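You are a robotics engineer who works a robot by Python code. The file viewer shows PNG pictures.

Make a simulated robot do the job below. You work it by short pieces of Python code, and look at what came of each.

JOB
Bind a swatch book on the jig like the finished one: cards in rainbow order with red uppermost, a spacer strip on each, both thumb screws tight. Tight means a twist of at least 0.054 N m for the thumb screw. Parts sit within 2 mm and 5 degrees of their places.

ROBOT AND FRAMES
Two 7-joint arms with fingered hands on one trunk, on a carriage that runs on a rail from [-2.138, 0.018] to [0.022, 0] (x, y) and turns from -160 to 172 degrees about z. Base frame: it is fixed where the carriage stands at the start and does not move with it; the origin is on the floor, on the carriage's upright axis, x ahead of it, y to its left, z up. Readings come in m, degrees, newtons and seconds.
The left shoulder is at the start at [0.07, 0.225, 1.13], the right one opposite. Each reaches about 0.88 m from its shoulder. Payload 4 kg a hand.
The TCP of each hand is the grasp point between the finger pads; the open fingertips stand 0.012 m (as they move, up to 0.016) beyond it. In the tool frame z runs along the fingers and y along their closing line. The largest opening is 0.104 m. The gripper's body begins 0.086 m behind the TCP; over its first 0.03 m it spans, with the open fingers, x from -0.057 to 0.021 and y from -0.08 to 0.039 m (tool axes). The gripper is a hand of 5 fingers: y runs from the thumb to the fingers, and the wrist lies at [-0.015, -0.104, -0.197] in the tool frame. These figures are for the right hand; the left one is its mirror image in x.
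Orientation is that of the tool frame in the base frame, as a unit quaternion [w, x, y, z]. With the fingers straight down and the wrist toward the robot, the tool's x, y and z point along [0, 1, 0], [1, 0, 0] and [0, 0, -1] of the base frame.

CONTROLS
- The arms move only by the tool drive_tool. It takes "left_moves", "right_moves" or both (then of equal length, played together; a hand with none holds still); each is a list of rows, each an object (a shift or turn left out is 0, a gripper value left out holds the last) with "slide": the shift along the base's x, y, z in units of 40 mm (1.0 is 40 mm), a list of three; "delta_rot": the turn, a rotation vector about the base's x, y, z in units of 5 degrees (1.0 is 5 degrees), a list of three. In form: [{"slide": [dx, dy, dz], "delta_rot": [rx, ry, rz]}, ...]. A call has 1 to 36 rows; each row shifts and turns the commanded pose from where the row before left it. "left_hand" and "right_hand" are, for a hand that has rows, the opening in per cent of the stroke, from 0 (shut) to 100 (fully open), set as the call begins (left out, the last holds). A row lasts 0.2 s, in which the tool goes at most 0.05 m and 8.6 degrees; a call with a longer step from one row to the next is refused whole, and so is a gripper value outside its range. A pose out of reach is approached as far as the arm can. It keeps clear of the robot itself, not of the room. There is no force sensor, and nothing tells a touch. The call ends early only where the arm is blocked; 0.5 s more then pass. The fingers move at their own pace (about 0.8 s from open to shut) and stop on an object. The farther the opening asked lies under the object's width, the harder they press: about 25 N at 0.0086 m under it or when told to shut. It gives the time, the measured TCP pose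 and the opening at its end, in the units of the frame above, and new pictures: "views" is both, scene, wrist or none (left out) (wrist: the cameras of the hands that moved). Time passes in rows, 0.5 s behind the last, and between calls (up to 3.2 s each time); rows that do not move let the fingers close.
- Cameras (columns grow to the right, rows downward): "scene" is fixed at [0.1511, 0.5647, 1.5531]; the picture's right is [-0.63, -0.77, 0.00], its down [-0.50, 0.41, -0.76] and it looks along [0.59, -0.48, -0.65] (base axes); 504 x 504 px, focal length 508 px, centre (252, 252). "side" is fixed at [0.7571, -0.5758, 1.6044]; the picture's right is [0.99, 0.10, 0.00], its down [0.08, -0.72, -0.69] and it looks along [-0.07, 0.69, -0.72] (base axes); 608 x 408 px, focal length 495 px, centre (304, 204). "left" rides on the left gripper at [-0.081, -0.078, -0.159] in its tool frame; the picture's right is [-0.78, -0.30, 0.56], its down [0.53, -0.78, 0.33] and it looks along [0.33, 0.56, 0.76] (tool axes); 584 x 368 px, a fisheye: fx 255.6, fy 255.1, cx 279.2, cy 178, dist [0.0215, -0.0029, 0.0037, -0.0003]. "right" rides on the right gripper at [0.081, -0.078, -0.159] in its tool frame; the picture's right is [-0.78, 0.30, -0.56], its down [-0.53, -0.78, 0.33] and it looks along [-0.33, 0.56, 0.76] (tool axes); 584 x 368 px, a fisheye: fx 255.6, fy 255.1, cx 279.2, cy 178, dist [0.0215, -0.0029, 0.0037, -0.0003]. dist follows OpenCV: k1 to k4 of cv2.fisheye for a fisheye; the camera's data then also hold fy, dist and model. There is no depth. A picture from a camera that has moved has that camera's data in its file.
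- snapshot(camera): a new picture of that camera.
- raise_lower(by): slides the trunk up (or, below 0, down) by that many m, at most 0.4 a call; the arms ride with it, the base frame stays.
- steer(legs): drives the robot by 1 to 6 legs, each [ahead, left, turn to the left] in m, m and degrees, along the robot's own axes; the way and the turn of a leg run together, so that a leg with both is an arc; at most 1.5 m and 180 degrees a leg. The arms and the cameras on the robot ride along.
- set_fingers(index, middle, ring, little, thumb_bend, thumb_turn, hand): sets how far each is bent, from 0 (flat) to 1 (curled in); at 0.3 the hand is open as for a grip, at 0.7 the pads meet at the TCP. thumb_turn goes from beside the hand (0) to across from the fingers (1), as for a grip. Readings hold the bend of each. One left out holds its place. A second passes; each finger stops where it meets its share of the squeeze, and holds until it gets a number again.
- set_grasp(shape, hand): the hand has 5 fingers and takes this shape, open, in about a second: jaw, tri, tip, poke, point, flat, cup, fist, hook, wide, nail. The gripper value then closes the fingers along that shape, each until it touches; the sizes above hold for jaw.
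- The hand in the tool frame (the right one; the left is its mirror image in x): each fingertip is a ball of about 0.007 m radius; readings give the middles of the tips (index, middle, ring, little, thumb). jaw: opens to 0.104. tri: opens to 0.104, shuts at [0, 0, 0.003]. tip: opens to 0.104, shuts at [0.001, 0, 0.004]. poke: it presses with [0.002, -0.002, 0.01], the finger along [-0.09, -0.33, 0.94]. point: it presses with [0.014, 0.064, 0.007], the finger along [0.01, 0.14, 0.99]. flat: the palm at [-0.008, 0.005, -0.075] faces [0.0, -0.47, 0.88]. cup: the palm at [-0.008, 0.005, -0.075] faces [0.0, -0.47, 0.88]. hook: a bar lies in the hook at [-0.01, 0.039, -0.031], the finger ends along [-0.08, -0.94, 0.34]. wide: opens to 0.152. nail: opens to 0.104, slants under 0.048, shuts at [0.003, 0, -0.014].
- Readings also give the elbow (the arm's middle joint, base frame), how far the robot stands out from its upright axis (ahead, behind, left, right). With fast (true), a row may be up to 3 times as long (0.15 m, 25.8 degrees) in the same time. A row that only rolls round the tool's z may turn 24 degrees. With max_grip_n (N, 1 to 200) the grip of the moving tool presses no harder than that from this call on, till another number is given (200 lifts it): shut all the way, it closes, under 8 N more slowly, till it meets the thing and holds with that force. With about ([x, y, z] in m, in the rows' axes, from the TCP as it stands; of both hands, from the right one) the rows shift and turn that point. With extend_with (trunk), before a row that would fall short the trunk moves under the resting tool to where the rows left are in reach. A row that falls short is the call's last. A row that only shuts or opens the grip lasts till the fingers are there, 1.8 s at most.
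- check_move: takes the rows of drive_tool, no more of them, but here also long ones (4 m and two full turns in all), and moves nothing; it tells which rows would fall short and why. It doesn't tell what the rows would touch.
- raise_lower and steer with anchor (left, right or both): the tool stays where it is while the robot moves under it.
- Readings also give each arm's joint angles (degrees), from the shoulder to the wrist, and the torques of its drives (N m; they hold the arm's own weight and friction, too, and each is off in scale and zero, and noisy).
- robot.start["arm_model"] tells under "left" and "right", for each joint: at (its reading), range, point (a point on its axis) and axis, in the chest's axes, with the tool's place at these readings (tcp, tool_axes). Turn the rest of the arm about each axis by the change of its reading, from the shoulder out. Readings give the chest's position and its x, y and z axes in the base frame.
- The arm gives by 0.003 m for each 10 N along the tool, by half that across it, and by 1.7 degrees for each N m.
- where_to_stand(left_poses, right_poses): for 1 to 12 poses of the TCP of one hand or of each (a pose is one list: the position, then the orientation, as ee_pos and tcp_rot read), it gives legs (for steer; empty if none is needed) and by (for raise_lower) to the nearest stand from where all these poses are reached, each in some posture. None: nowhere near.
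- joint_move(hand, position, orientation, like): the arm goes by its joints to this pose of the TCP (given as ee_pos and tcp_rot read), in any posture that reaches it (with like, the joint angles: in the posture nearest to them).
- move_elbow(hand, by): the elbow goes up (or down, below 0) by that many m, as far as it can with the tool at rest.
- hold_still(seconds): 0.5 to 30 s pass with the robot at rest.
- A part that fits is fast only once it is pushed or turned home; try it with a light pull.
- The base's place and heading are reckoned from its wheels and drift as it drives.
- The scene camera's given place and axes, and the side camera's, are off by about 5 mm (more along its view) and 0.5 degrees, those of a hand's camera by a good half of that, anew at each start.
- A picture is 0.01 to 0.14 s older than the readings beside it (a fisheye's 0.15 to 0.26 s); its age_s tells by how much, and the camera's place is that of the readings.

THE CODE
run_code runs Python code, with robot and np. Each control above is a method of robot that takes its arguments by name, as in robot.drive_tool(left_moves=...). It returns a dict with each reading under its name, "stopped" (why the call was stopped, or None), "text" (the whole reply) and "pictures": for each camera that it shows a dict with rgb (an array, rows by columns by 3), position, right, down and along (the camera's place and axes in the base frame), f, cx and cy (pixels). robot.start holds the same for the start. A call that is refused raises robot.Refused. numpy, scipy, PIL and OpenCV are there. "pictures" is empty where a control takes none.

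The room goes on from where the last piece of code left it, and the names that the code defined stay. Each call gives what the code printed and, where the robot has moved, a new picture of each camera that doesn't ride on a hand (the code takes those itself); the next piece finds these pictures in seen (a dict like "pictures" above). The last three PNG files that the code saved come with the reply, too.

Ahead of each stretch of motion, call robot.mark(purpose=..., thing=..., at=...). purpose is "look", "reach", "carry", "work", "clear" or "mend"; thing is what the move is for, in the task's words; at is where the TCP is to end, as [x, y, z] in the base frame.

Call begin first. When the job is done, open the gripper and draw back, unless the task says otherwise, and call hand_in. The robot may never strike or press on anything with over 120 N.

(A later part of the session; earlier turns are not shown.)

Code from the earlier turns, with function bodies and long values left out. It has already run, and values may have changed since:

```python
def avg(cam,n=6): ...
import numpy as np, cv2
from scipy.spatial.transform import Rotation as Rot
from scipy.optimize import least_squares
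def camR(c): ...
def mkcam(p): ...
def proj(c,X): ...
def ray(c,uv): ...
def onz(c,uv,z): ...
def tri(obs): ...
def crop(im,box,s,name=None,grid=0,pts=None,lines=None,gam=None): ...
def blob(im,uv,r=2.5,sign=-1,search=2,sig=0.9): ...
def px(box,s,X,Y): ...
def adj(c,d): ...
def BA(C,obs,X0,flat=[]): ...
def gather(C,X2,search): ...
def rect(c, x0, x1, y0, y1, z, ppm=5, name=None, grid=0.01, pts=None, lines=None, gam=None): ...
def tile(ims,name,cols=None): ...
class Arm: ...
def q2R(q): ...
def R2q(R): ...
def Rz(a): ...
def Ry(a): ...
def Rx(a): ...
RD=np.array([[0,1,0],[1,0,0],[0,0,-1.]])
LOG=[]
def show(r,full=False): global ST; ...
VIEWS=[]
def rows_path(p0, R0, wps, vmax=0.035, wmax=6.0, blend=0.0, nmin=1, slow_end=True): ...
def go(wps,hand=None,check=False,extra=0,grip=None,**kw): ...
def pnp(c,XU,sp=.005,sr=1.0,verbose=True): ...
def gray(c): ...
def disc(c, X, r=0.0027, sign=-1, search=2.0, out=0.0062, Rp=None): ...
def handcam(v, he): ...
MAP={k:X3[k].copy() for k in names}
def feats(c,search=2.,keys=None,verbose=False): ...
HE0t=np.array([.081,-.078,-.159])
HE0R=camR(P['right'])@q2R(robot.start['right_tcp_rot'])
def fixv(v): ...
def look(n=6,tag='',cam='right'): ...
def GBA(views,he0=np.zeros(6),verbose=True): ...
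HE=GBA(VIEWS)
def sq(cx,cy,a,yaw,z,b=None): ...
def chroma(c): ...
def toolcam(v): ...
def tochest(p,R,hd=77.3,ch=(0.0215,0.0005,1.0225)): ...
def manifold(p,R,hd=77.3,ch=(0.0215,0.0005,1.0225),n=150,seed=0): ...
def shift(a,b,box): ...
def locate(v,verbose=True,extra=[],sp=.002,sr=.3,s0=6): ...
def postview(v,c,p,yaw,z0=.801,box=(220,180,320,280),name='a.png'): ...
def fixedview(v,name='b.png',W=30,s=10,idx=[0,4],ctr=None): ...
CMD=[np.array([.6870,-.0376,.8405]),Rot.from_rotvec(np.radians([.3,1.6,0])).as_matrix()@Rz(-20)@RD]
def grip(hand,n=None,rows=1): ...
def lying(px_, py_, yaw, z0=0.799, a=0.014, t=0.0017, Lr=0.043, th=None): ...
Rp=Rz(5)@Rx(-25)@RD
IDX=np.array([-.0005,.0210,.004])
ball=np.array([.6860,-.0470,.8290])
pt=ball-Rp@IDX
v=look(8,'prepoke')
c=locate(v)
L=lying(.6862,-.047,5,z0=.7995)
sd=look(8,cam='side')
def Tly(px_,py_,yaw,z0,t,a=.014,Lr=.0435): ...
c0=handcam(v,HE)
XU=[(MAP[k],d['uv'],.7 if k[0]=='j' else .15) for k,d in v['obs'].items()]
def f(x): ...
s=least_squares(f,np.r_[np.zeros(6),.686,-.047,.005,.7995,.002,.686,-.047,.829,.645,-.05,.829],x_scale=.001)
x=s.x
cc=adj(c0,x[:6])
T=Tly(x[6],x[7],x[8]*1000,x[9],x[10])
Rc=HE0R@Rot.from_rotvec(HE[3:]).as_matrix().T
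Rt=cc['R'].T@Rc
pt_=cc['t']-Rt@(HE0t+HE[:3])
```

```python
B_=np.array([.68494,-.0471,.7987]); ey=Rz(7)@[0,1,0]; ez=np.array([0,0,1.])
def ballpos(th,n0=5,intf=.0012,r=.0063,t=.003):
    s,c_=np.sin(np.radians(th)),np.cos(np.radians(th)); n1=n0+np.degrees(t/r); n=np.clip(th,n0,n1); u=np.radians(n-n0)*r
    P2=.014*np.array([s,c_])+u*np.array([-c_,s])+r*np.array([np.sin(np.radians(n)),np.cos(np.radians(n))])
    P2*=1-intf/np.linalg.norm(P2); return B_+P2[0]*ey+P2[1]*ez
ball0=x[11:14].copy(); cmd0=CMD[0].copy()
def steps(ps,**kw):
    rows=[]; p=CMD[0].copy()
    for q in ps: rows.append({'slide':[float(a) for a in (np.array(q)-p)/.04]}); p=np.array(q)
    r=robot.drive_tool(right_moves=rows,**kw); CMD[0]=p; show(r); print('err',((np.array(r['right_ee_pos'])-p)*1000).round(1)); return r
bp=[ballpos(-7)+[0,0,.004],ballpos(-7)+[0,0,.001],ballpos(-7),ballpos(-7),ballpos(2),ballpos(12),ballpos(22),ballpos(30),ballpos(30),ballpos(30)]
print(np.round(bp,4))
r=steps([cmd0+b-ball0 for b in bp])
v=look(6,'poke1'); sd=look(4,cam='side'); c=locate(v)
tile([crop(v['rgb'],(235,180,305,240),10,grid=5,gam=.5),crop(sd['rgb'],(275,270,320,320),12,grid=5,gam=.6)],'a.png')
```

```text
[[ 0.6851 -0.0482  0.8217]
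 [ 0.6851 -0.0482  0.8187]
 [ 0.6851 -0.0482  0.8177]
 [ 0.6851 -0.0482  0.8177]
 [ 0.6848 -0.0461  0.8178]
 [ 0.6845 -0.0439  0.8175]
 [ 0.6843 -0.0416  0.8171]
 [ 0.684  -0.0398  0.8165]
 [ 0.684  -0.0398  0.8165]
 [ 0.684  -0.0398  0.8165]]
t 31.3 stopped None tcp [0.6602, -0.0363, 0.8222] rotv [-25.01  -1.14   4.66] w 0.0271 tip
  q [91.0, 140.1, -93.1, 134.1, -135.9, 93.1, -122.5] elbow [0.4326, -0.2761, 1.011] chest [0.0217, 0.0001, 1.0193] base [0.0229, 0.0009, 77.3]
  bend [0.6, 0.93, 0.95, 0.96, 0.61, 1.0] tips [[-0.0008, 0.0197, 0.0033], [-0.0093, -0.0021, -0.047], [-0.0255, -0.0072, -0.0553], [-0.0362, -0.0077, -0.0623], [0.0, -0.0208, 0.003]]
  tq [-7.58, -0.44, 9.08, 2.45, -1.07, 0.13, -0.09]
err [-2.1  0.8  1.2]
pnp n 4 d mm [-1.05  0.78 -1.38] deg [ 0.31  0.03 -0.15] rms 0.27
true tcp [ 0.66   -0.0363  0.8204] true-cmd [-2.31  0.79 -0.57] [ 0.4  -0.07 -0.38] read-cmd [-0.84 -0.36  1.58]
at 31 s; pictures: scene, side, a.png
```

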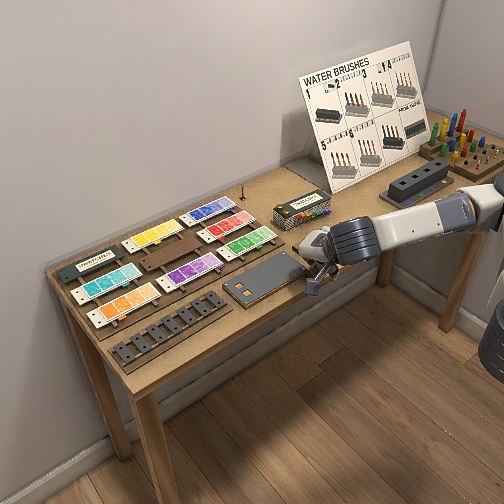

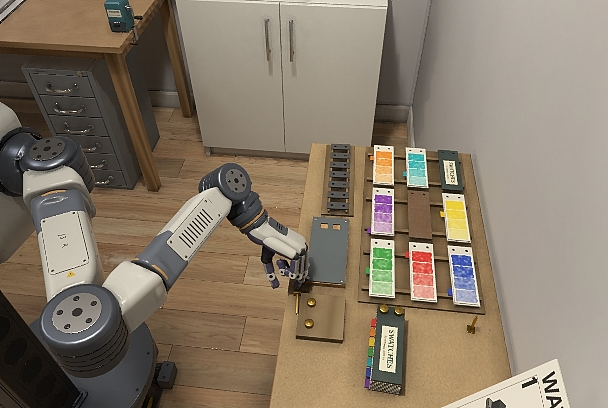

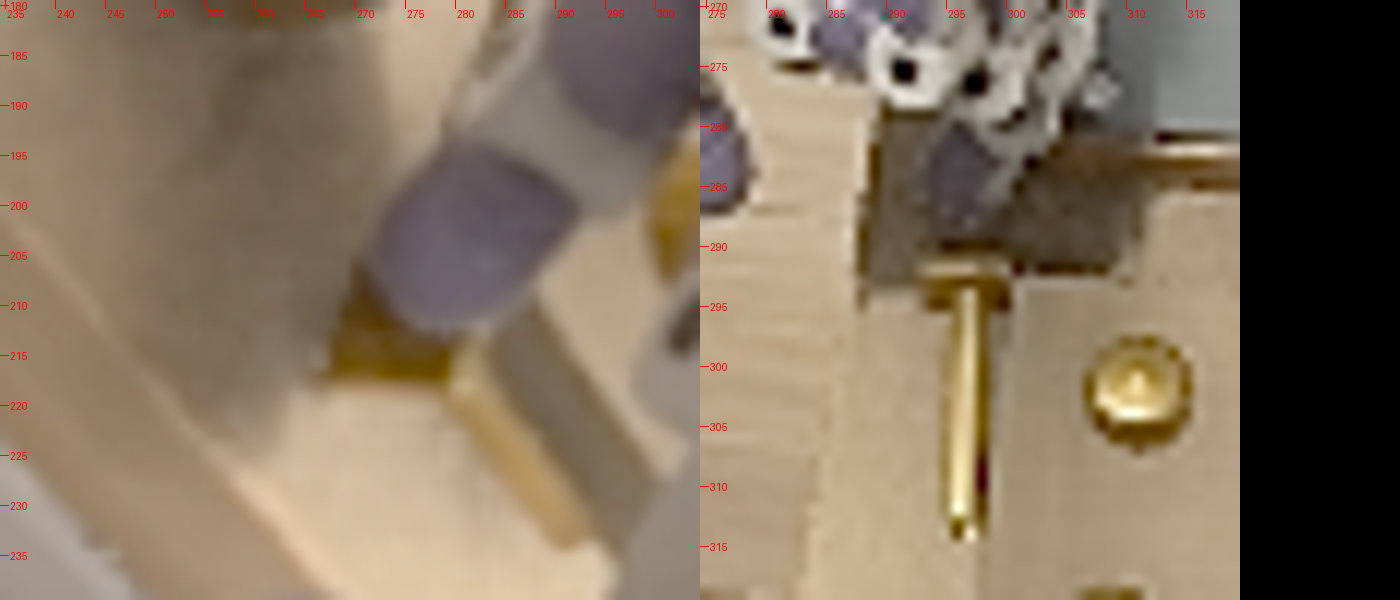

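```python
def shift2(a,b,box,init=(0,0)):
    A_=gray(a)[box[1]:box[3],box[0]:box[2]]; m=12
    B_=gray(b)[box[1]-m:box[3]+m,box[0]-m:box[2]+m]
    W=np.array([[1,0,m+init[0]],[0,1,m+init[1]]],np.float32)
    try: cc,W=cv2.findTransformECC(A_,B_,W,cv2.MOTION_TRANSLATION,(3,100,1e-6),None,1)
    except Exception as e: return None
    return (W[:,2]-m).round(2),round(cc,3)
vp=VIEWS[-2]
print('index',shift2(vp,v,(278,180,302,204)),'thumb',shift2(vp,v,(258,246,285,266)))
sd=look(8,cam='side')
L=[T(sq(0,0,.014,0,0)),T(sq(0,0,.014,0,.003)),T([[.002,0,.003],[.002,0,.0435],[-.002,0,.0435],[-.002,0,.003]])]
cnew=dict(c); cnew['t']=c['t']+(cc['t']-vp['pnp']['t'])
crop(v['rgb'],(250,185,310,240),16,'a.png',5,gam=.5,lines=[proj(cnew,l) for l in L])
crop(sd['rgb'],(268,274,312,318),24,'b.png',2,gam=.6)
for l in LOG[-3:]: print(l['right_joint torques'])
```

```text
index (array([-2.73,  1.85], dtype=float32), 0.818) thumb (array([ 0.02, -0.06], dtype=float32), 0.996)
[-8.69, -2.82, 8.81, 3.27, -0.89, -0.03, -0.08]
[-8.77, -1.49, 9.4, 2.79, -1.09, 0.2, 0.0]
[-7.58, -0.44, 9.08, 2.45, -1.07, 0.13, -0.09]
at 31 s; pictures: a.png, b.png
```

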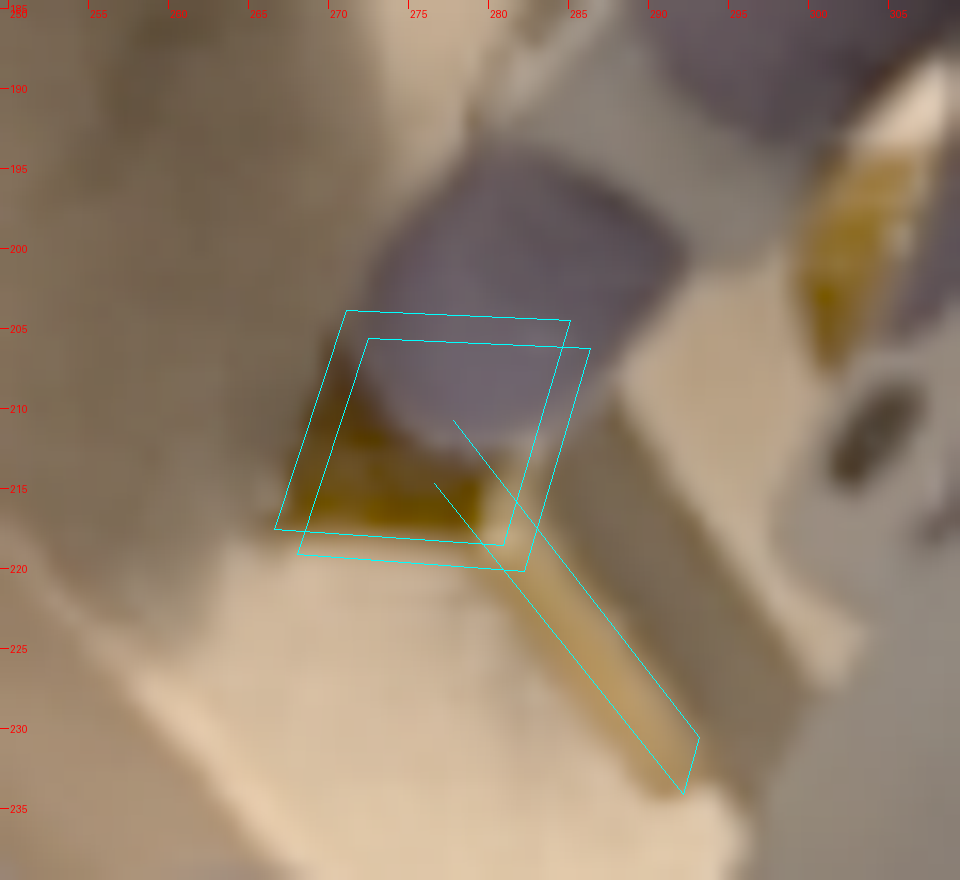

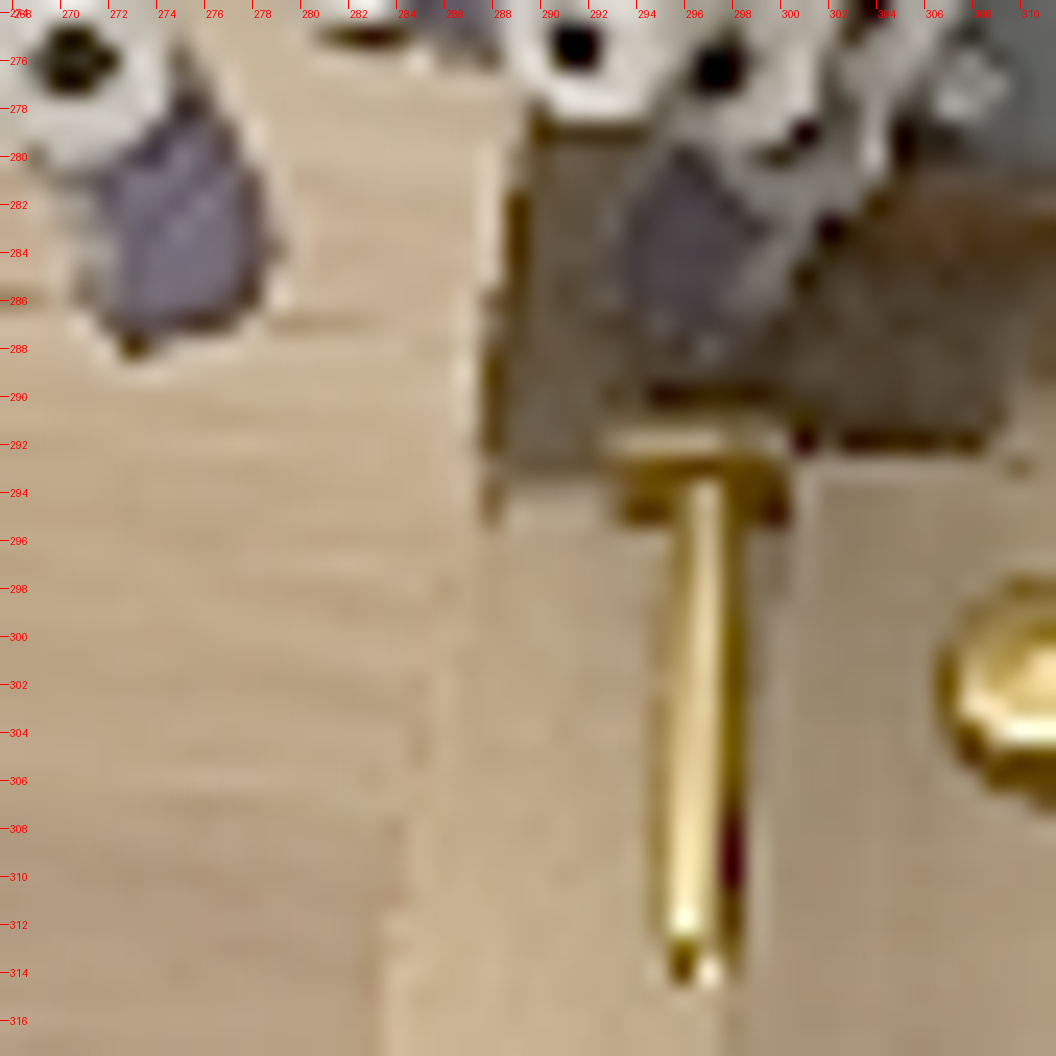

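```python
ball_now=ball0+(v['ptrue']-vp['ptrue']); print(ball_now)
cmd1=CMD[0].copy(); d=lambda b: cmd1+np.array(b)-ball_now
r=steps([d([.6842,-.041,.8215]),d([.6850,-.048,.8235]),d([.6855,-.0510,.8215]),d([.6855,-.0510,.8185]),d([.6855,-.0510,.8160])]+[d([.6855,-.0510,.8160])]*2)
v=look(8,'poke2'); sd=look(6,cam='side'); c=locate(v)
print('ball',ball0+(v['ptrue']-vp['ptrue']))
cnew=dict(c); cnew['t']=c['t']+(cc['t']-vp['pnp']['t'])
crop(v['rgb'],(250,185,310,240),16,'a.png',5,gam=.5,lines=[proj(cnew,l) for l in L],pts=[(279.8,204.6)])
crop(sd['rgb'],(268,274,312,318),20,'b.png',2,gam=.6)
```

```text
[ 0.6837566  -0.03797025  0.81662187]
t 33.0 stopped None tcp [0.6649, -0.0493, 0.824] rotv [-24.91  -1.88   4.41] w 0.0245 tip
  q [90.2, 142.5, -92.4, 133.8, -135.9, 91.0, -124.1] elbow [0.4158, -0.2796, 1.0173] chest [0.0203, 0.0004, 1.0204] base [0.0229, 0.0009, 77.3]
  bend [0.59, 0.93, 0.95, 0.96, 0.61, 1.0] tips [[0.0002, 0.0197, 0.0042], [-0.0093, -0.0021, -0.047], [-0.0255, -0.0072, -0.0553], [-0.0362, -0.0077, -0.0623], [0.0, -0.0208, 0.003]]
  tq [-9.11, 0.65, 5.53, 2.77, 0.1, 0.27, 0.09]
err [0.8 0.8 3.6]
pnp n 3 d mm [-1.06 -0.13 -2.36] deg [ 0.29  0.03 -0.25] rms 0.31
true tcp [ 0.662  -0.0492  0.8237] true-cmd [-2.06  0.94  3.35] [ 0.41 -0.65 -0.56] read-cmd [-0.36  0.9   6.45]
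ball [ 0.68574835 -0.05084311  0.81992582]
at 33 s; pictures: scene, side, a.png, b.png
```

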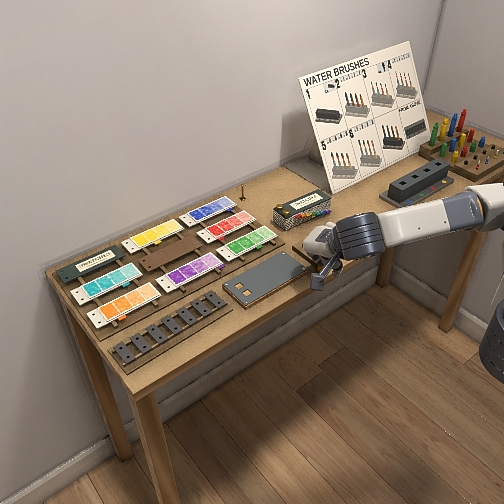

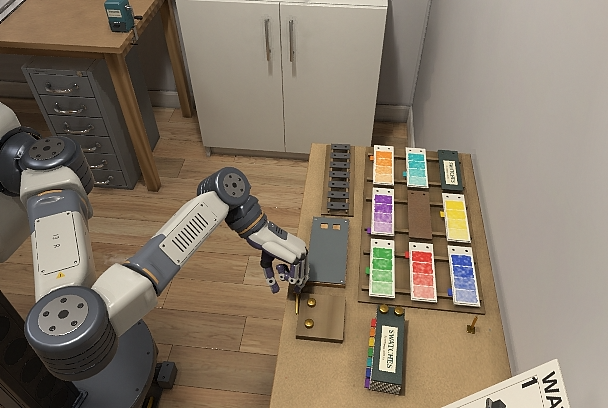

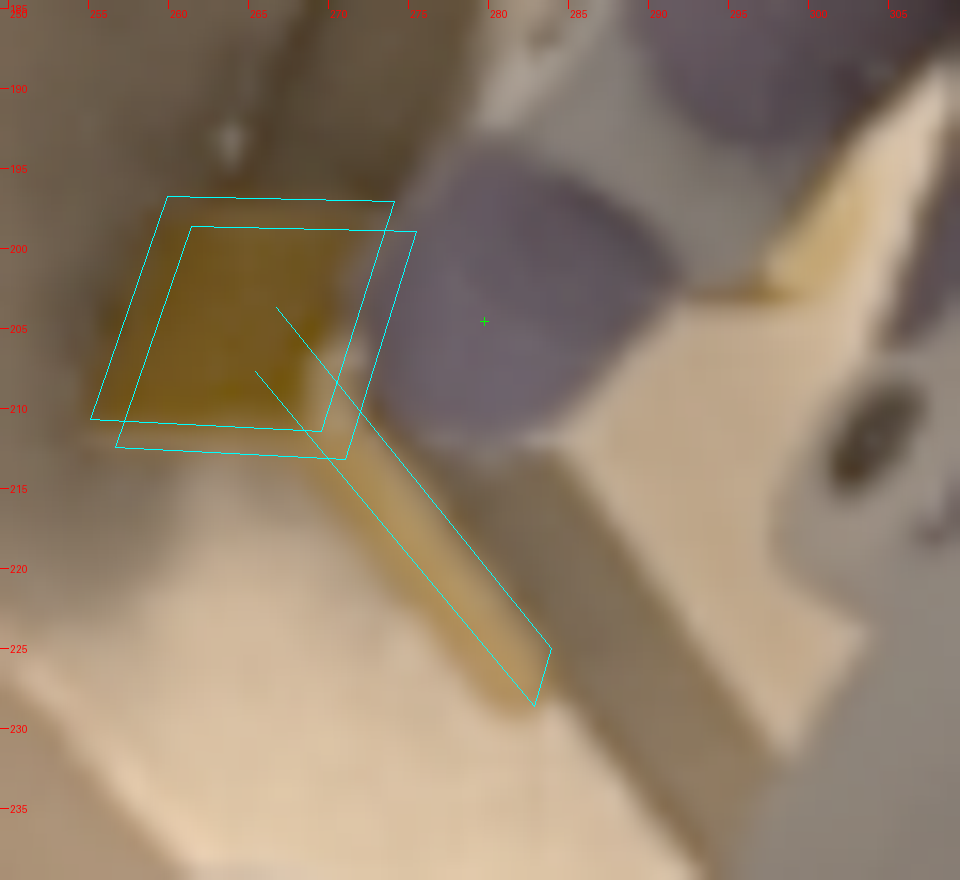

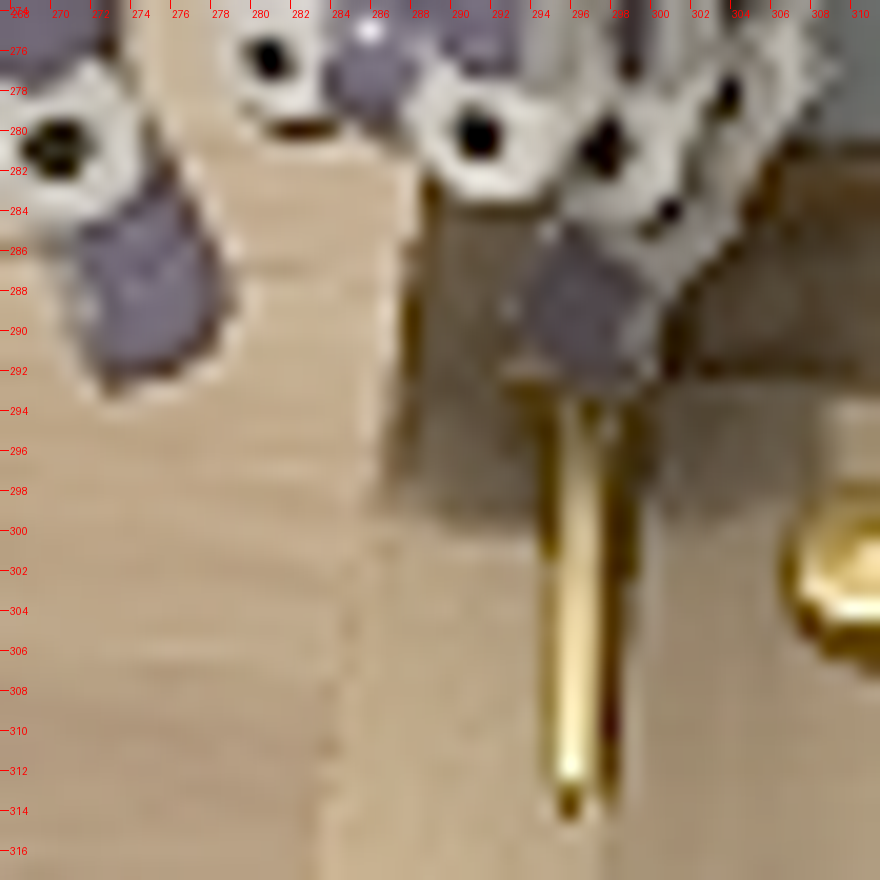

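```python
cmd2=CMD[0].copy()+[0,0,.0024]
a=lambda dy,dz: cmd2+ey*dy/1000+ez*dz/1000
r=steps([a(0,0),a(1.5,.1),a(3.5,.3),a(5.5,.3),a(7.5,0),a(9.5,-.4),a(9.5,-.4),a(9.5,-.4)])
v=look(8,'poke3'); sd=look(6,cam='side'); c=locate(v)
print('ball',ball0+(v['ptrue']-vp['ptrue']))
tile([crop(v['rgb'],(250,185,320,245),10,grid=5,gam=.5),crop(sd['rgb'],(275,270,320,320),12,grid=5,gam=.6)],'a.png')
```

```text
t 34.8 stopped None tcp [0.6627, -0.0408, 0.8248] rotv [-25.01  -1.47   4.66] w 0.0236 tip
  q [92.1, 140.9, -94.0, 133.9, -136.9, 92.8, -123.4] elbow [0.4256, -0.2784, 1.0129] chest [0.0205, -0.0001, 1.0248] base [0.0229, 0.0009, 77.3]
  bend [0.59, 0.93, 0.95, 0.96, 0.61, 1.0] tips [[0.0002, 0.0197, 0.0042], [-0.0093, -0.0021, -0.047], [-0.0255, -0.0072, -0.0553], [-0.0362, -0.0077, -0.0623], [0.0, -0.0208, 0.003]]
  tq [-9.33, -0.18, 8.13, 2.17, -0.59, 0.42, -0.12]
err [-0.2 -0.1  2.4]
pnp n 4 d mm [-0.47  0.77 -1.58] deg [ 0.36 -0.15 -0.11] rms 0.24
true tcp [ 0.6614 -0.0402  0.8229] true-cmd [-1.56  0.55  0.54] [ 0.5  -0.34 -0.33] read-cmd [-1.14 -0.75  2.71]
ball [ 0.68509155 -0.04180999  0.81911205]
at 35 s; pictures: scene, side, a.png
```

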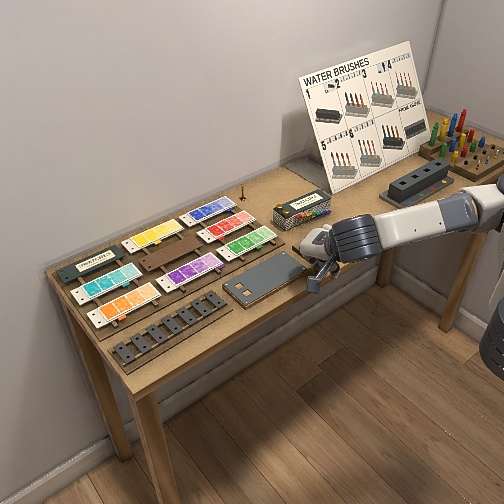

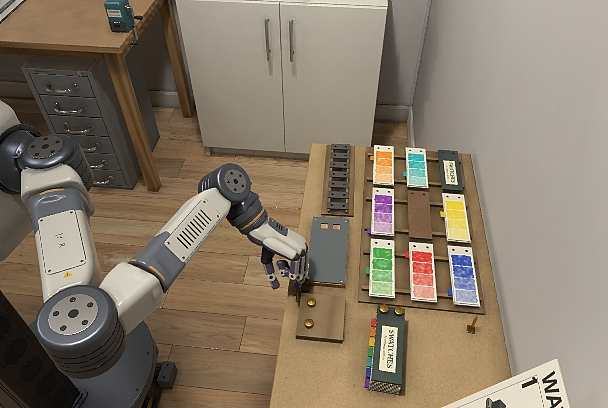

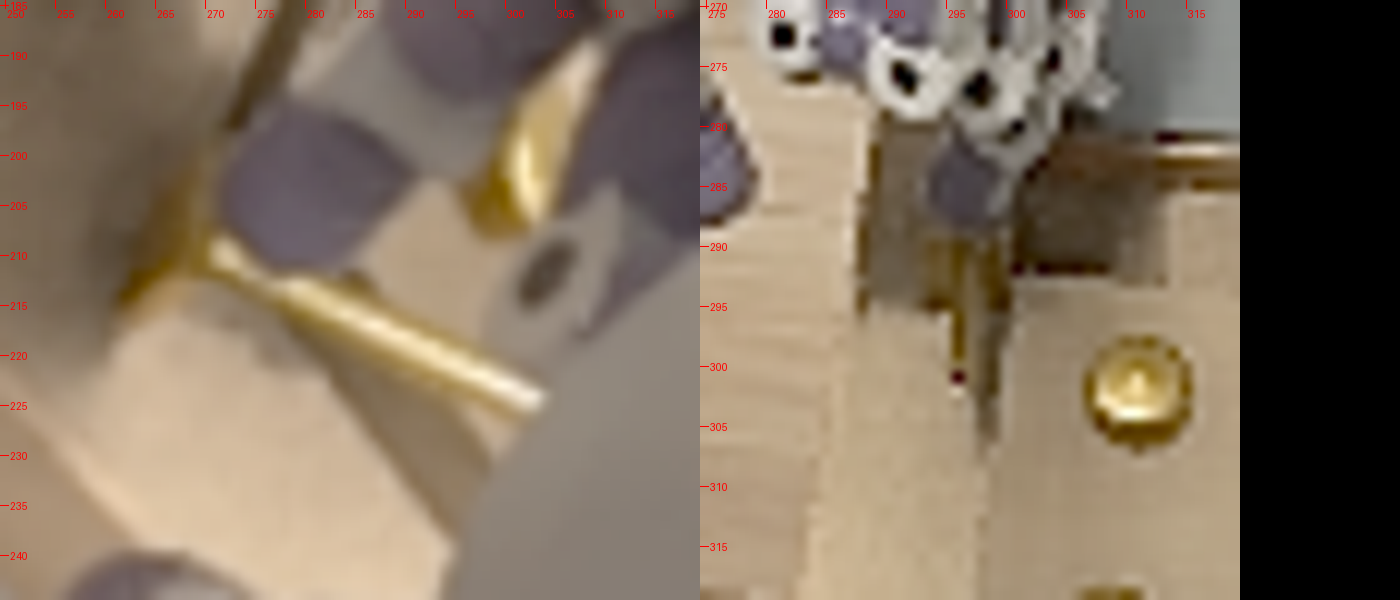

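```python
r=steps([a(11.3,-1.1),a(13,-2.0),a(14.5,-3.0),a(15.8,-4.1),a(17,-5.3),a(18,-6.2),a(19.3,-6.2),a(20.8,-5.8),a(22.3,-5),a(22.3,-5),a(22.3,-5)])
v=look(8,'poke4'); sd=look(6,cam='side'); c=locate(v)
print('ball',ball0+(v['ptrue']-vp['ptrue']))
tile([crop(v['rgb'],(250,175,330,245),9,grid=5,gam=.5),crop(sd['rgb'],(275,265,320,315),12,grid=5,gam=.6)],'a.png')
```

```text
t 37.0 stopped None tcp [0.6606, -0.0312, 0.8194] rotv [-25.07  -1.22   4.57] w 0.0248 tip
  q [91.8, 138.8, -95.1, 134.1, -137.2, 93.7, -121.1] elbow [0.4355, -0.269, 1.0136] chest [0.0207, -0.0002, 1.0248] base [0.0229, 0.0009, 77.3]
  bend [0.59, 0.93, 0.95, 0.96, 0.61, 1.0] tips [[0.0002, 0.0197, 0.0042], [-0.0093, -0.0021, -0.047], [-0.0255, -0.0072, -0.0553], [-0.0362, -0.0077, -0.0623], [0.0, -0.0208, 0.003]]
  tq [-7.89, -0.81, 9.47, 2.96, -1.04, 0.2, -0.01]
err [-0.8 -3.2  1.6]
pnp n 5 d mm [-0.89 -0.07 -1.01] deg [ 0.25 -0.02 -0.19] rms 0.23
true tcp [ 0.6592 -0.0296  0.8174] true-cmd [-2.16 -1.61 -0.35] [ 0.39 -0.14 -0.4 ] read-cmd [-0.86 -1.72  1.22]
ball [ 0.68293283 -0.03126401  0.81362551]
at 37 s; pictures: scene, side, a.png
```

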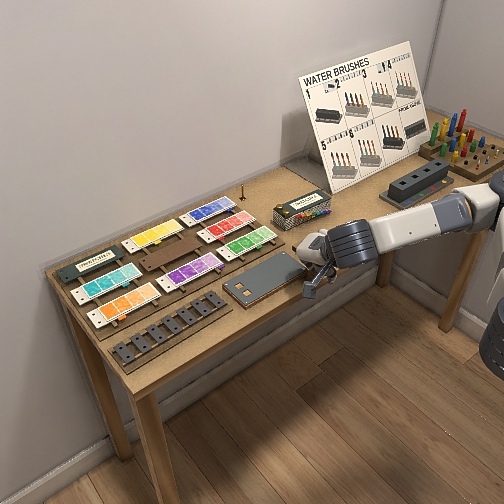

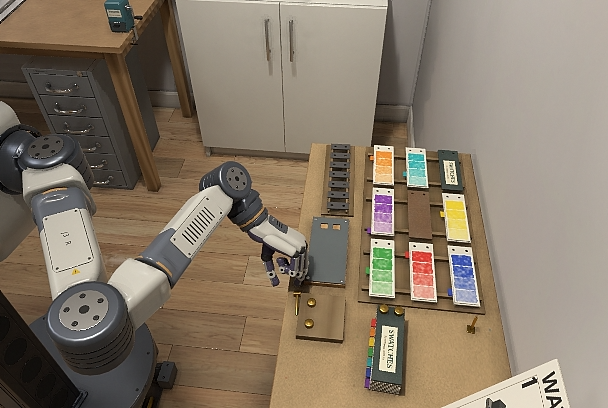

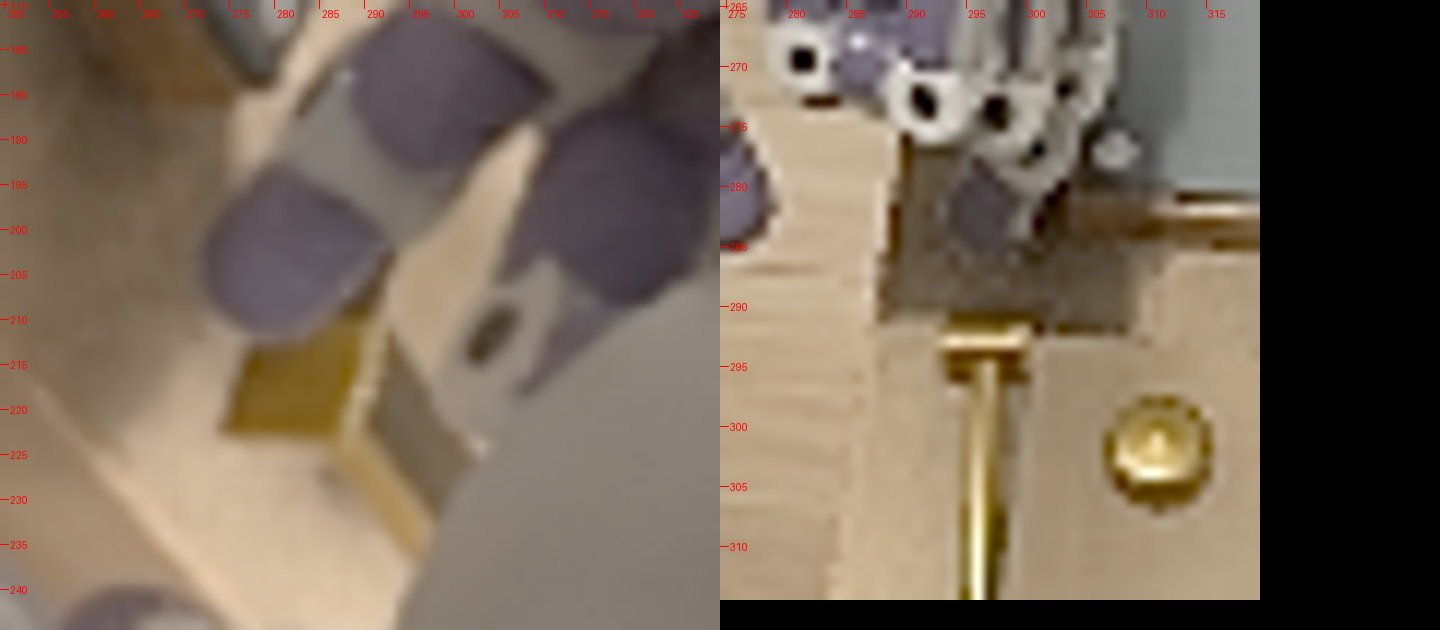

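```python
def Tth(px_,py_,yaw,th,z0=.7987,t=.003,a=.014):
    R=Rz(yaw)@Rx(90-th); o=np.array([px_,py_,z0+(t*np.sin(np.radians(-th)) if th<0 else 0)])
    return lambda P:(np.array(P,float)+[0,a/2,0])@R.T+o
def outl(T,t=.003): return [T(sq(0,0,.014,0,0)),T(sq(0,0,.014,0,t)),T([[.002,0,t],[.002,0,.0435],[-.002,0,.0435],[-.002,0,t]])]
def fixc(v):
    c=dict(v['pnp']); c['t']=c['t']+(cc['t']-vp['pnp']['t']); return c
v3=VIEWS[-2]
for th in (20,25,30,35,40):
    T_=Tth(.68494,-.0471,7,th); print(th,proj(sd,T_([0,0,.0435])).round(1),proj(fixc(v3),T_([0,0,.0435])).round(1),T_([0,.007,.003]).round(4))
T3=Tth(.68494,-.0471,7,30); T4=Tth(.6850,-.0490,5,-7)
sd=look(8,cam='side')
tile([crop(v3['rgb'],(255,190,315,240),10,grid=5,gam=.5,lines=[proj(fixc(v3),l) for l in outl(T3)]),crop(v['rgb'],(260,195,320,245),10,grid=5,gam=.5,lines=[proj(fixc(v),l) for l in outl(T4)]),crop(sd['rgb'],(284,284,314,320),14,grid=5,gam=.6,lines=[proj(sd,l) for l in outl(T4)])],'a.png',2)
```

```text
20 [296.6 305.4] [303.4 229.5] [ 0.6847 -0.0451  0.8129]
25 [296.6 303.5] [305.7 228.6] [ 0.6846 -0.0439  0.8127]
30 [296.6 301.5] [307.6 227.5] [ 0.6844 -0.0427  0.8123]
35 [296.5 299.4] [309.3 226.3] [ 0.6843 -0.0416  0.8119]
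40 [296.5 297.3] [310.7 224.9] [ 0.6841 -0.0404  0.8114]
at 37 s; pictures: a.png
```

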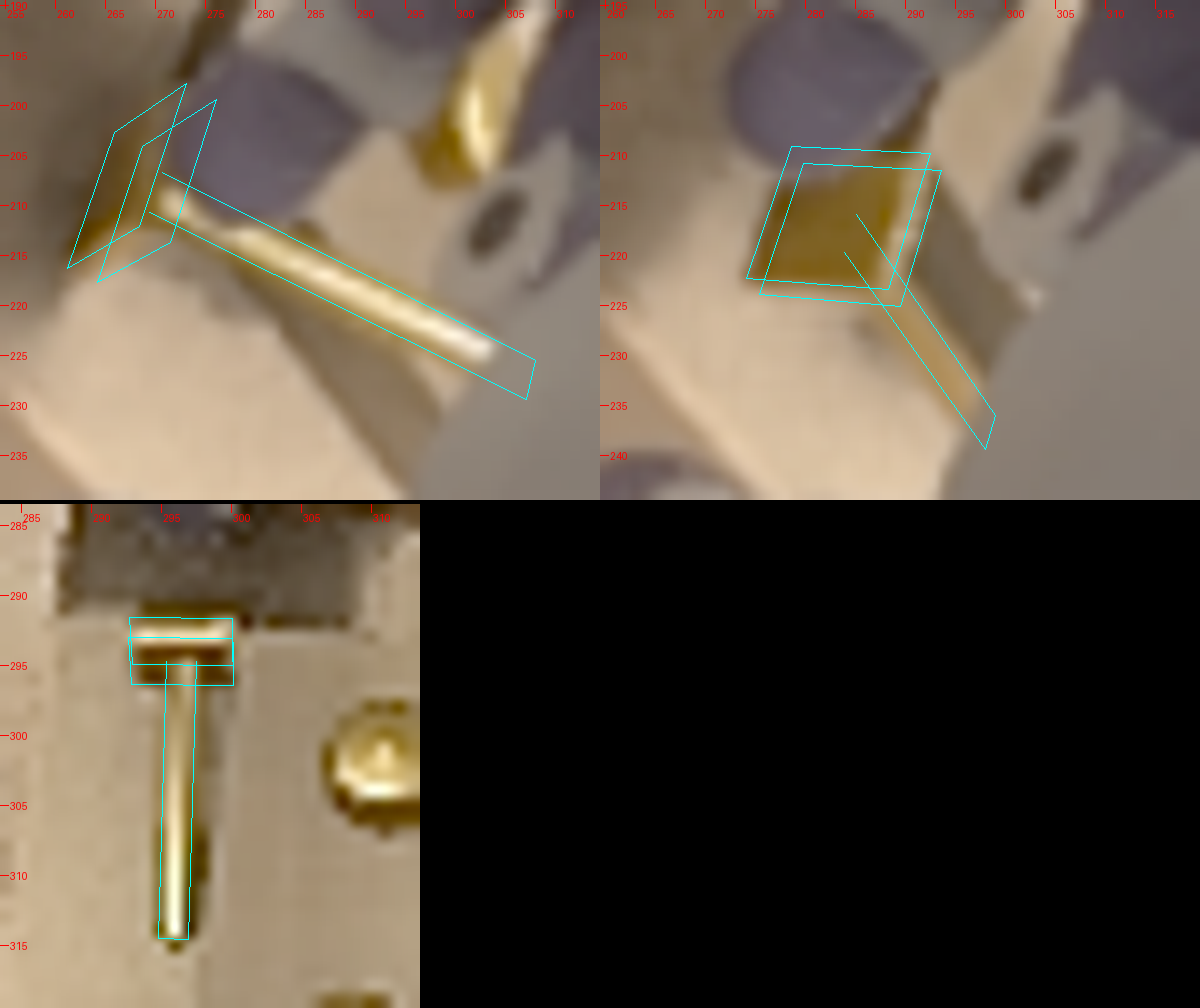

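```python
def ballnow(v): return ball0+(v['ptrue']-vp['ptrue'])
def ballgo(v,pts,settle=2,base=None):
    b=ballnow(v) if base is None else base; c0_=CMD[0].copy()
    return steps([c0_+np.array(p)-b for p in list(pts)+[pts[-1]]*settle])
def pokeview(Tm):
    v=look(6,'poke'); sd=look(4,cam='side'); c=locate(v); print('ball',ballnow(v).round(4))
    tile([crop(v['rgb'],(250,180,330,245),9,grid=5,gam=.5,lines=[proj(fixc(v),l) for l in outl(Tm)]),crop(sd['rgb'],(275,265,320,318),11,grid=5,gam=.6,lines=[proj(sd,l) for l in outl(Tm)])],'a.png'); return v
r=ballgo(v,[(.6835,-.034,.818),(.6845,-.041,.823),(.6850,-.049,.824),(.6851,-.0523,.822),(.6851,-.0523,.8187)])
v=pokeview(Tth(.6848,-.0493,5,-7))
```

```text
t 38.6 stopped None tcp [0.6624, -0.0498, 0.8265] rotv [-24.91  -1.39   4.57] w 0.0248 tip
  q [90.8, 142.5, -92.6, 133.8, -135.8, 91.4, -124.5] elbow [0.4192, -0.2813, 1.0146] chest [0.021, 0.0, 1.0207] base [0.0229, 0.0009, 77.3]
  bend [0.59, 0.93, 0.95, 0.96, 0.61, 1.0] tips [[0.0002, 0.0197, 0.0042], [-0.0093, -0.0021, -0.047], [-0.0255, -0.0072, -0.0553], [-0.0362, -0.0077, -0.0623], [0.0, -0.0208, 0.003]]
  tq [-9.52, 0.24, 8.22, 1.6, -0.82, 0.4, -0.03]
err [-1.1 -0.8  3.6]
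pnp n 2 d mm [-0.92 -0.05 -1.94] deg [ 0.14  0.04 -0.18] rms 0.23
true tcp [ 0.6615 -0.049   0.8239] true-cmd [-2.07  0.02  1.1 ] [ 0.24 -0.27 -0.43] read-cmd [-0.66  0.09  3.42]
ball [ 0.6852 -0.0507  0.8201]
at 39 s; pictures: scene, side, a.png
```

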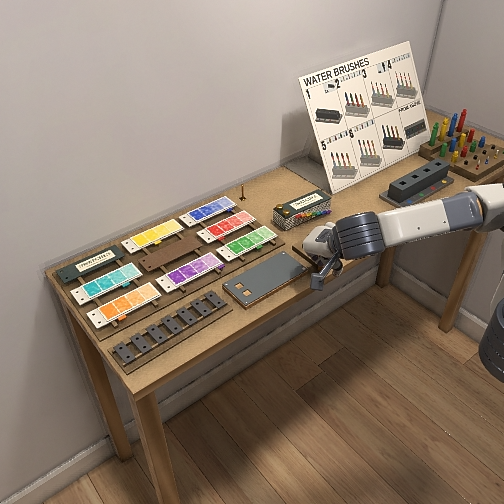

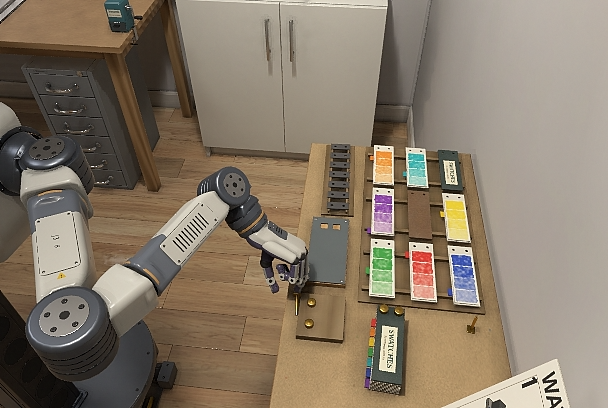

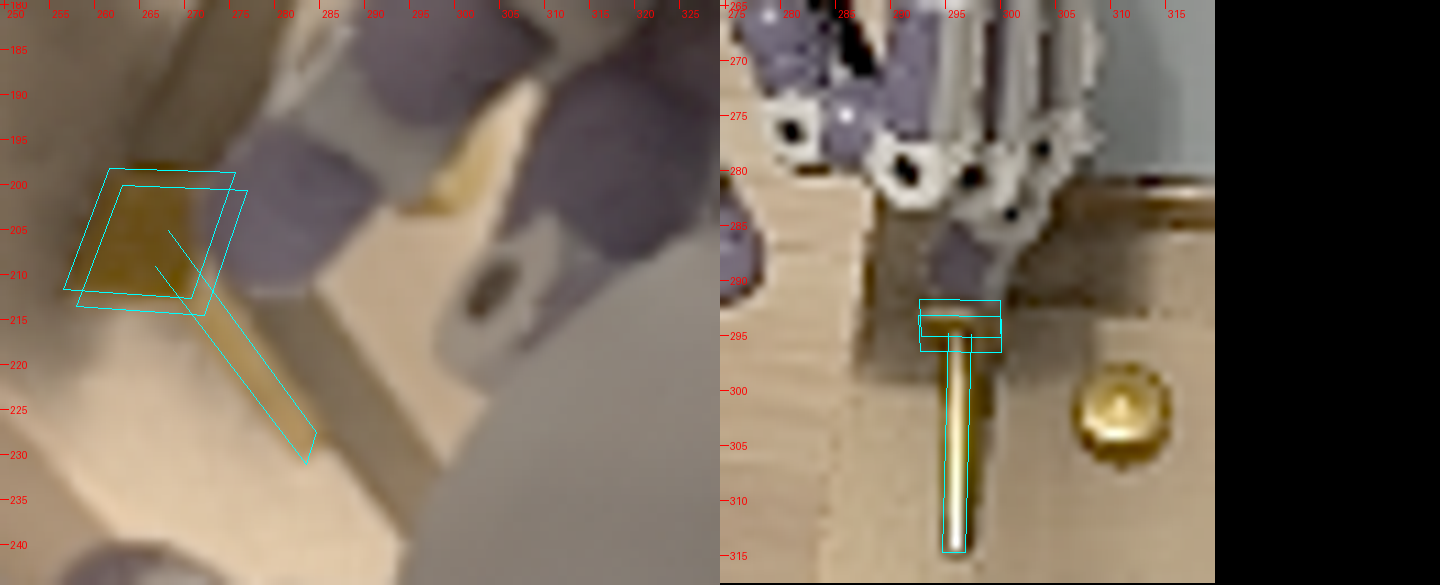

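```python
B_=np.array([.6850,-.0493,.7989]); ey=Rz(5)@[0,1,0]
bp=[ballpos(th,n0=3,intf=.0014,r=.007) for th in (0,8,16,24,32,39,45)]; print(np.round(bp,4))
r=ballgo(v,bp,base=np.array([.6852,-.0507,.8187]))
v=pokeview(Tth(.6848,-.0493,5,45))
```

```text
[[ 0.685  -0.049   0.8185]
 [ 0.6848 -0.0471  0.8184]
 [ 0.6847 -0.0453  0.8182]
 [ 0.6845 -0.0435  0.8178]
 [ 0.6843 -0.0417  0.8173]
 [ 0.6842 -0.0403  0.8166]
 [ 0.6841 -0.039   0.8159]]
t 40.5 stopped None tcp [0.6609, -0.0381, 0.8219] rotv [-25.01  -1.31   4.5 ] w 0.0257 tip
  q [90.5, 140.3, -93.4, 134.2, -136.0, 92.6, -122.1] elbow [0.429, -0.2707, 1.0183] chest [0.0212, -0.0001, 1.0207] base [0.0229, 0.0009, 77.3]
  bend [0.59, 0.93, 0.95, 0.96, 0.61, 1.0] tips [[0.0002, 0.0197, 0.0042], [-0.0093, -0.0021, -0.047], [-0.0255, -0.0072, -0.0553], [-0.0362, -0.0077, -0.0623], [0.0, -0.0208, 0.003]]
  tq [-8.42, -0.6, 9.31, 2.19, -1.01, 0.21, 0.0]
err [-1.5 -0.7  1.8]
pnp n 4 d mm [-1.1   0.44 -1.94] deg [ 0.38 -0.01 -0.12] rms 0.26
true tcp [ 0.6595 -0.0375  0.8195] true-cmd [-2.9  -0.15 -0.62] [ 0.52 -0.05 -0.39] read-cmd [-1.53 -1.14  2.19]
ball [ 0.6833 -0.0392  0.8157]
at 41 s; pictures: scene, side, a.png
```

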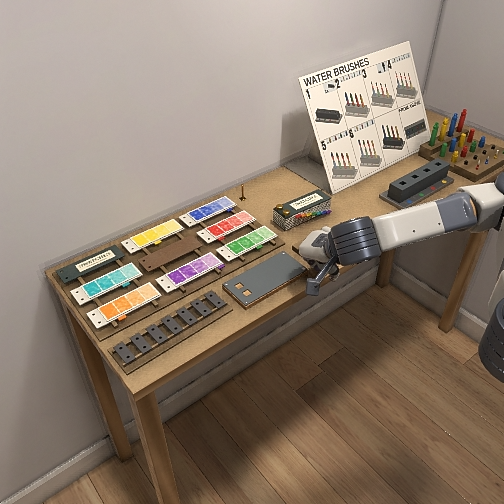

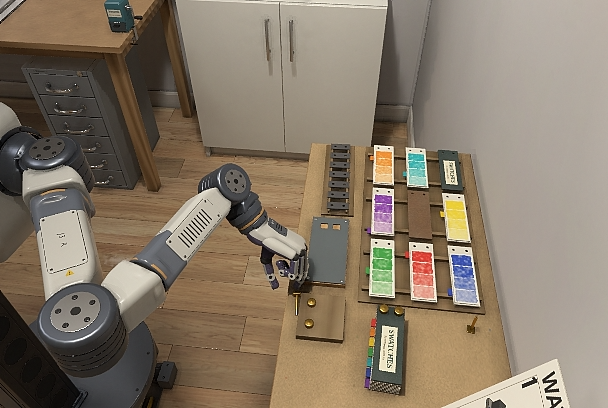

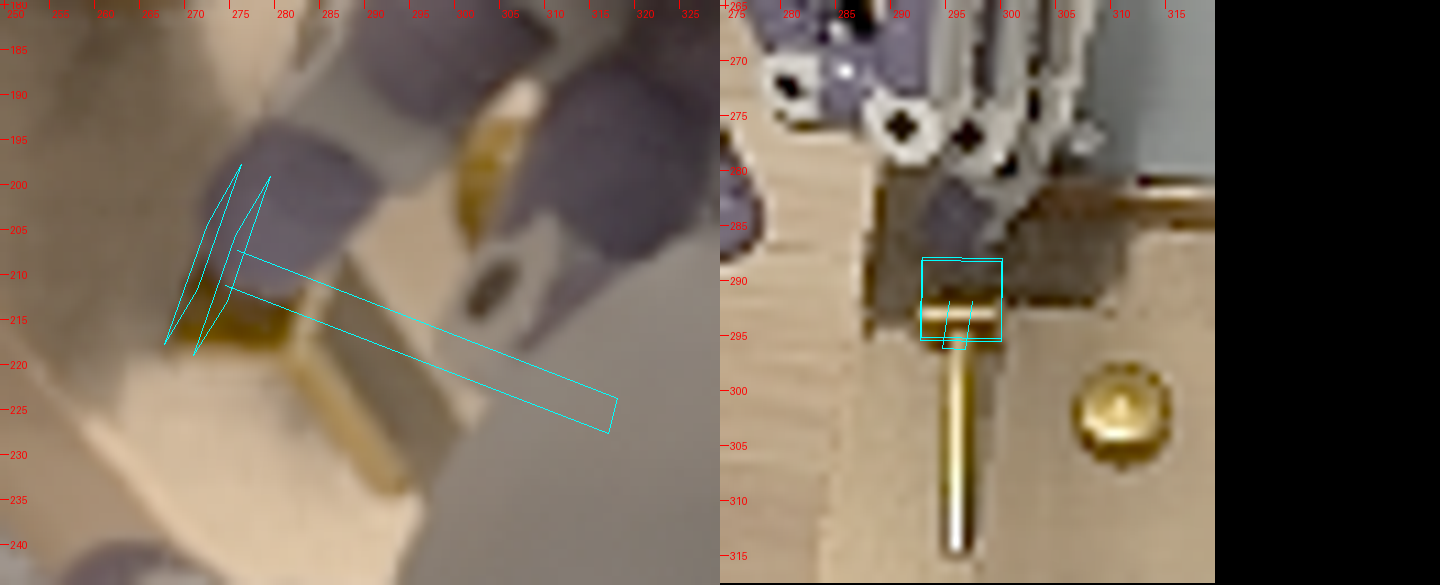

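```python
r=ballgo(v,[(.6840,-.041,.8215),(.6848,-.049,.8245),(.6856,-.0555,.8235),(.6856,-.0555,.821),(.6856,-.0555,.8187)])
v=pokeview(Tth(.6848,-.0495,5,-7))
```

```text
t 42.0 stopped None tcp [0.6633, -0.0543, 0.8252] rotv [-25.01  -1.31   4.5 ] w 0.0257 tip
  q [90.2, 143.2, -91.9, 133.7, -135.2, 90.8, -125.1] elbow [0.4167, -0.2819, 1.018] chest [0.0221, -0.0001, 1.0187] base [0.0229, 0.0009, 77.3]
  bend [0.59, 0.93, 0.95, 0.96, 0.61, 1.0] tips [[0.0002, 0.0197, 0.0042], [-0.0093, -0.0021, -0.047], [-0.0255, -0.0072, -0.0553], [-0.0362, -0.0077, -0.0623], [0.0, -0.0208, 0.003]]
  tq [-9.52, -0.48, 9.14, 1.86, -1.03, 0.18, -0.02]
err [-1.5 -0.6  2.1]
pnp n 2 d mm [-0.4   0.97 -1.27] deg [ 0.09  0.04 -0.01] rms 0.22
true tcp [ 0.662  -0.0539  0.8232] true-cmd [-2.78 -0.17  0.09] [ 0.21 -0.1  -0.36] read-cmd [-2.27 -1.29  1.64]
ball [ 0.6857 -0.0555  0.8194]
at 42 s; pictures: scene, side, a.png
```

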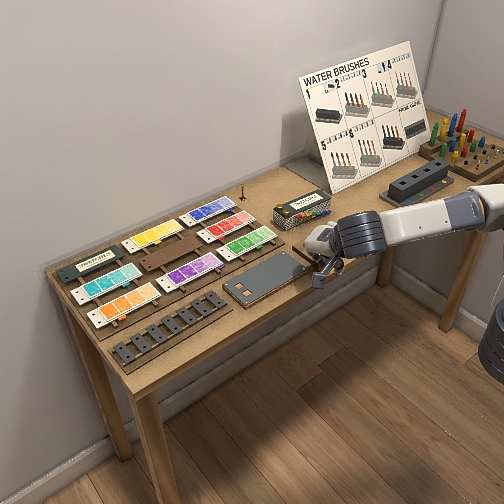

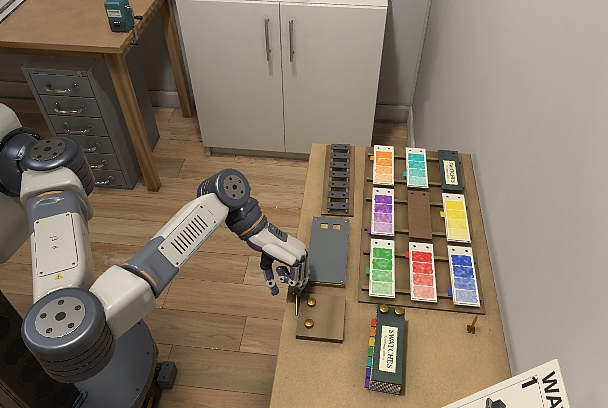

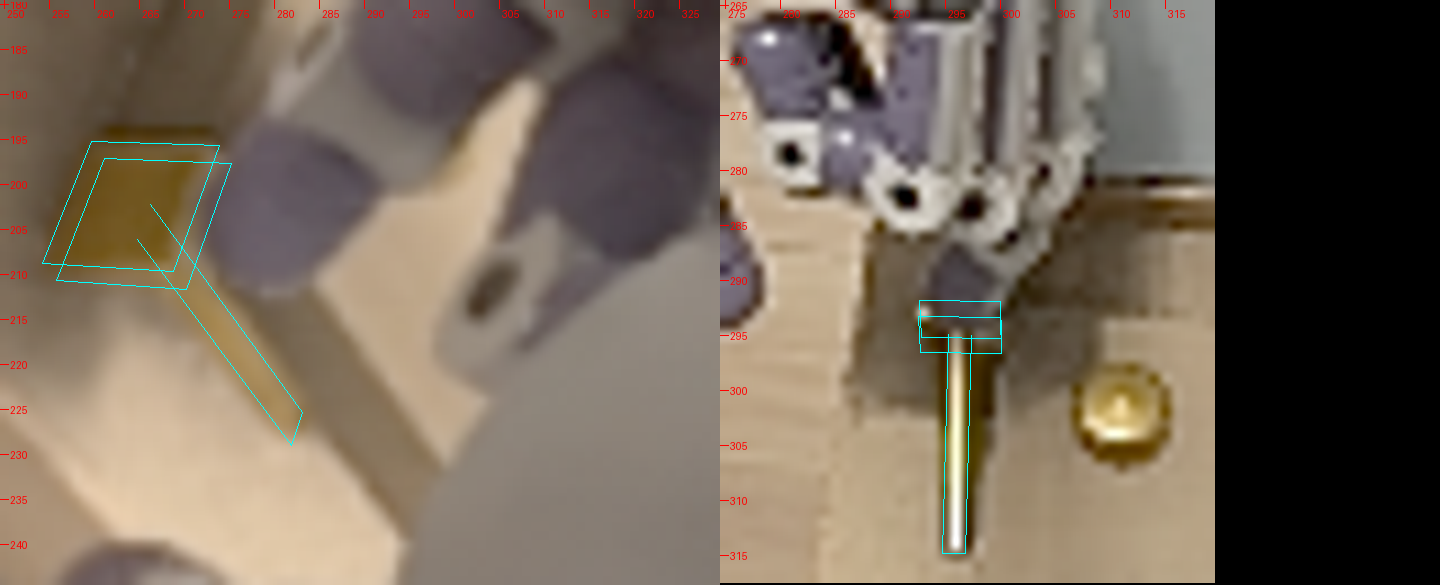

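```python
cmd2=CMD[0].copy()
r=steps([a(0,-.4),a(1.5,-.3),a(3.5,-.1),a(5.5,-.1),a(7.5,-.4),a(9.5,-.9),a(11,-1.5),a(11,-1.5),a(11,-1.5)])
v=pokeview(Tth(.6848,-.0495,5,38))
```

```text
t 43.9 stopped None tcp [0.6625, -0.0419, 0.8237] rotv [-25.01  -1.31   4.5 ] w 0.0257 tip
  q [89.9, 141.1, -92.2, 133.9, -135.3, 92.0, -123.0] elbow [0.4249, -0.2745, 1.0201] chest [0.022, -0.0001, 1.0187] base [0.0229, 0.0009, 77.3]
  bend [0.59, 0.93, 0.95, 0.96, 0.61, 1.0] tips [[0.0002, 0.0197, 0.0042], [-0.0093, -0.0021, -0.047], [-0.0255, -0.0072, -0.0553], [-0.0362, -0.0077, -0.0623], [0.0, -0.0208, 0.003]]
  tq [-8.62, -0.03, 8.07, 2.51, -0.69, 0.06, 0.03]
err [-1.3  0.8  2.1]
pnp n 4 d mm [ 0.86  0.59 -1.11] deg [ 0.26 -0.05 -0.2 ] rms 0.19
true tcp [ 0.6613 -0.0424  0.8219] true-cmd [-2.54  0.31  0.24] [ 0.34 -0.22 -0.46] read-cmd [-3.02 -0.48  1.89]
ball [ 0.685  -0.0441  0.8181]
at 44 s; pictures: scene, side, a.png
```

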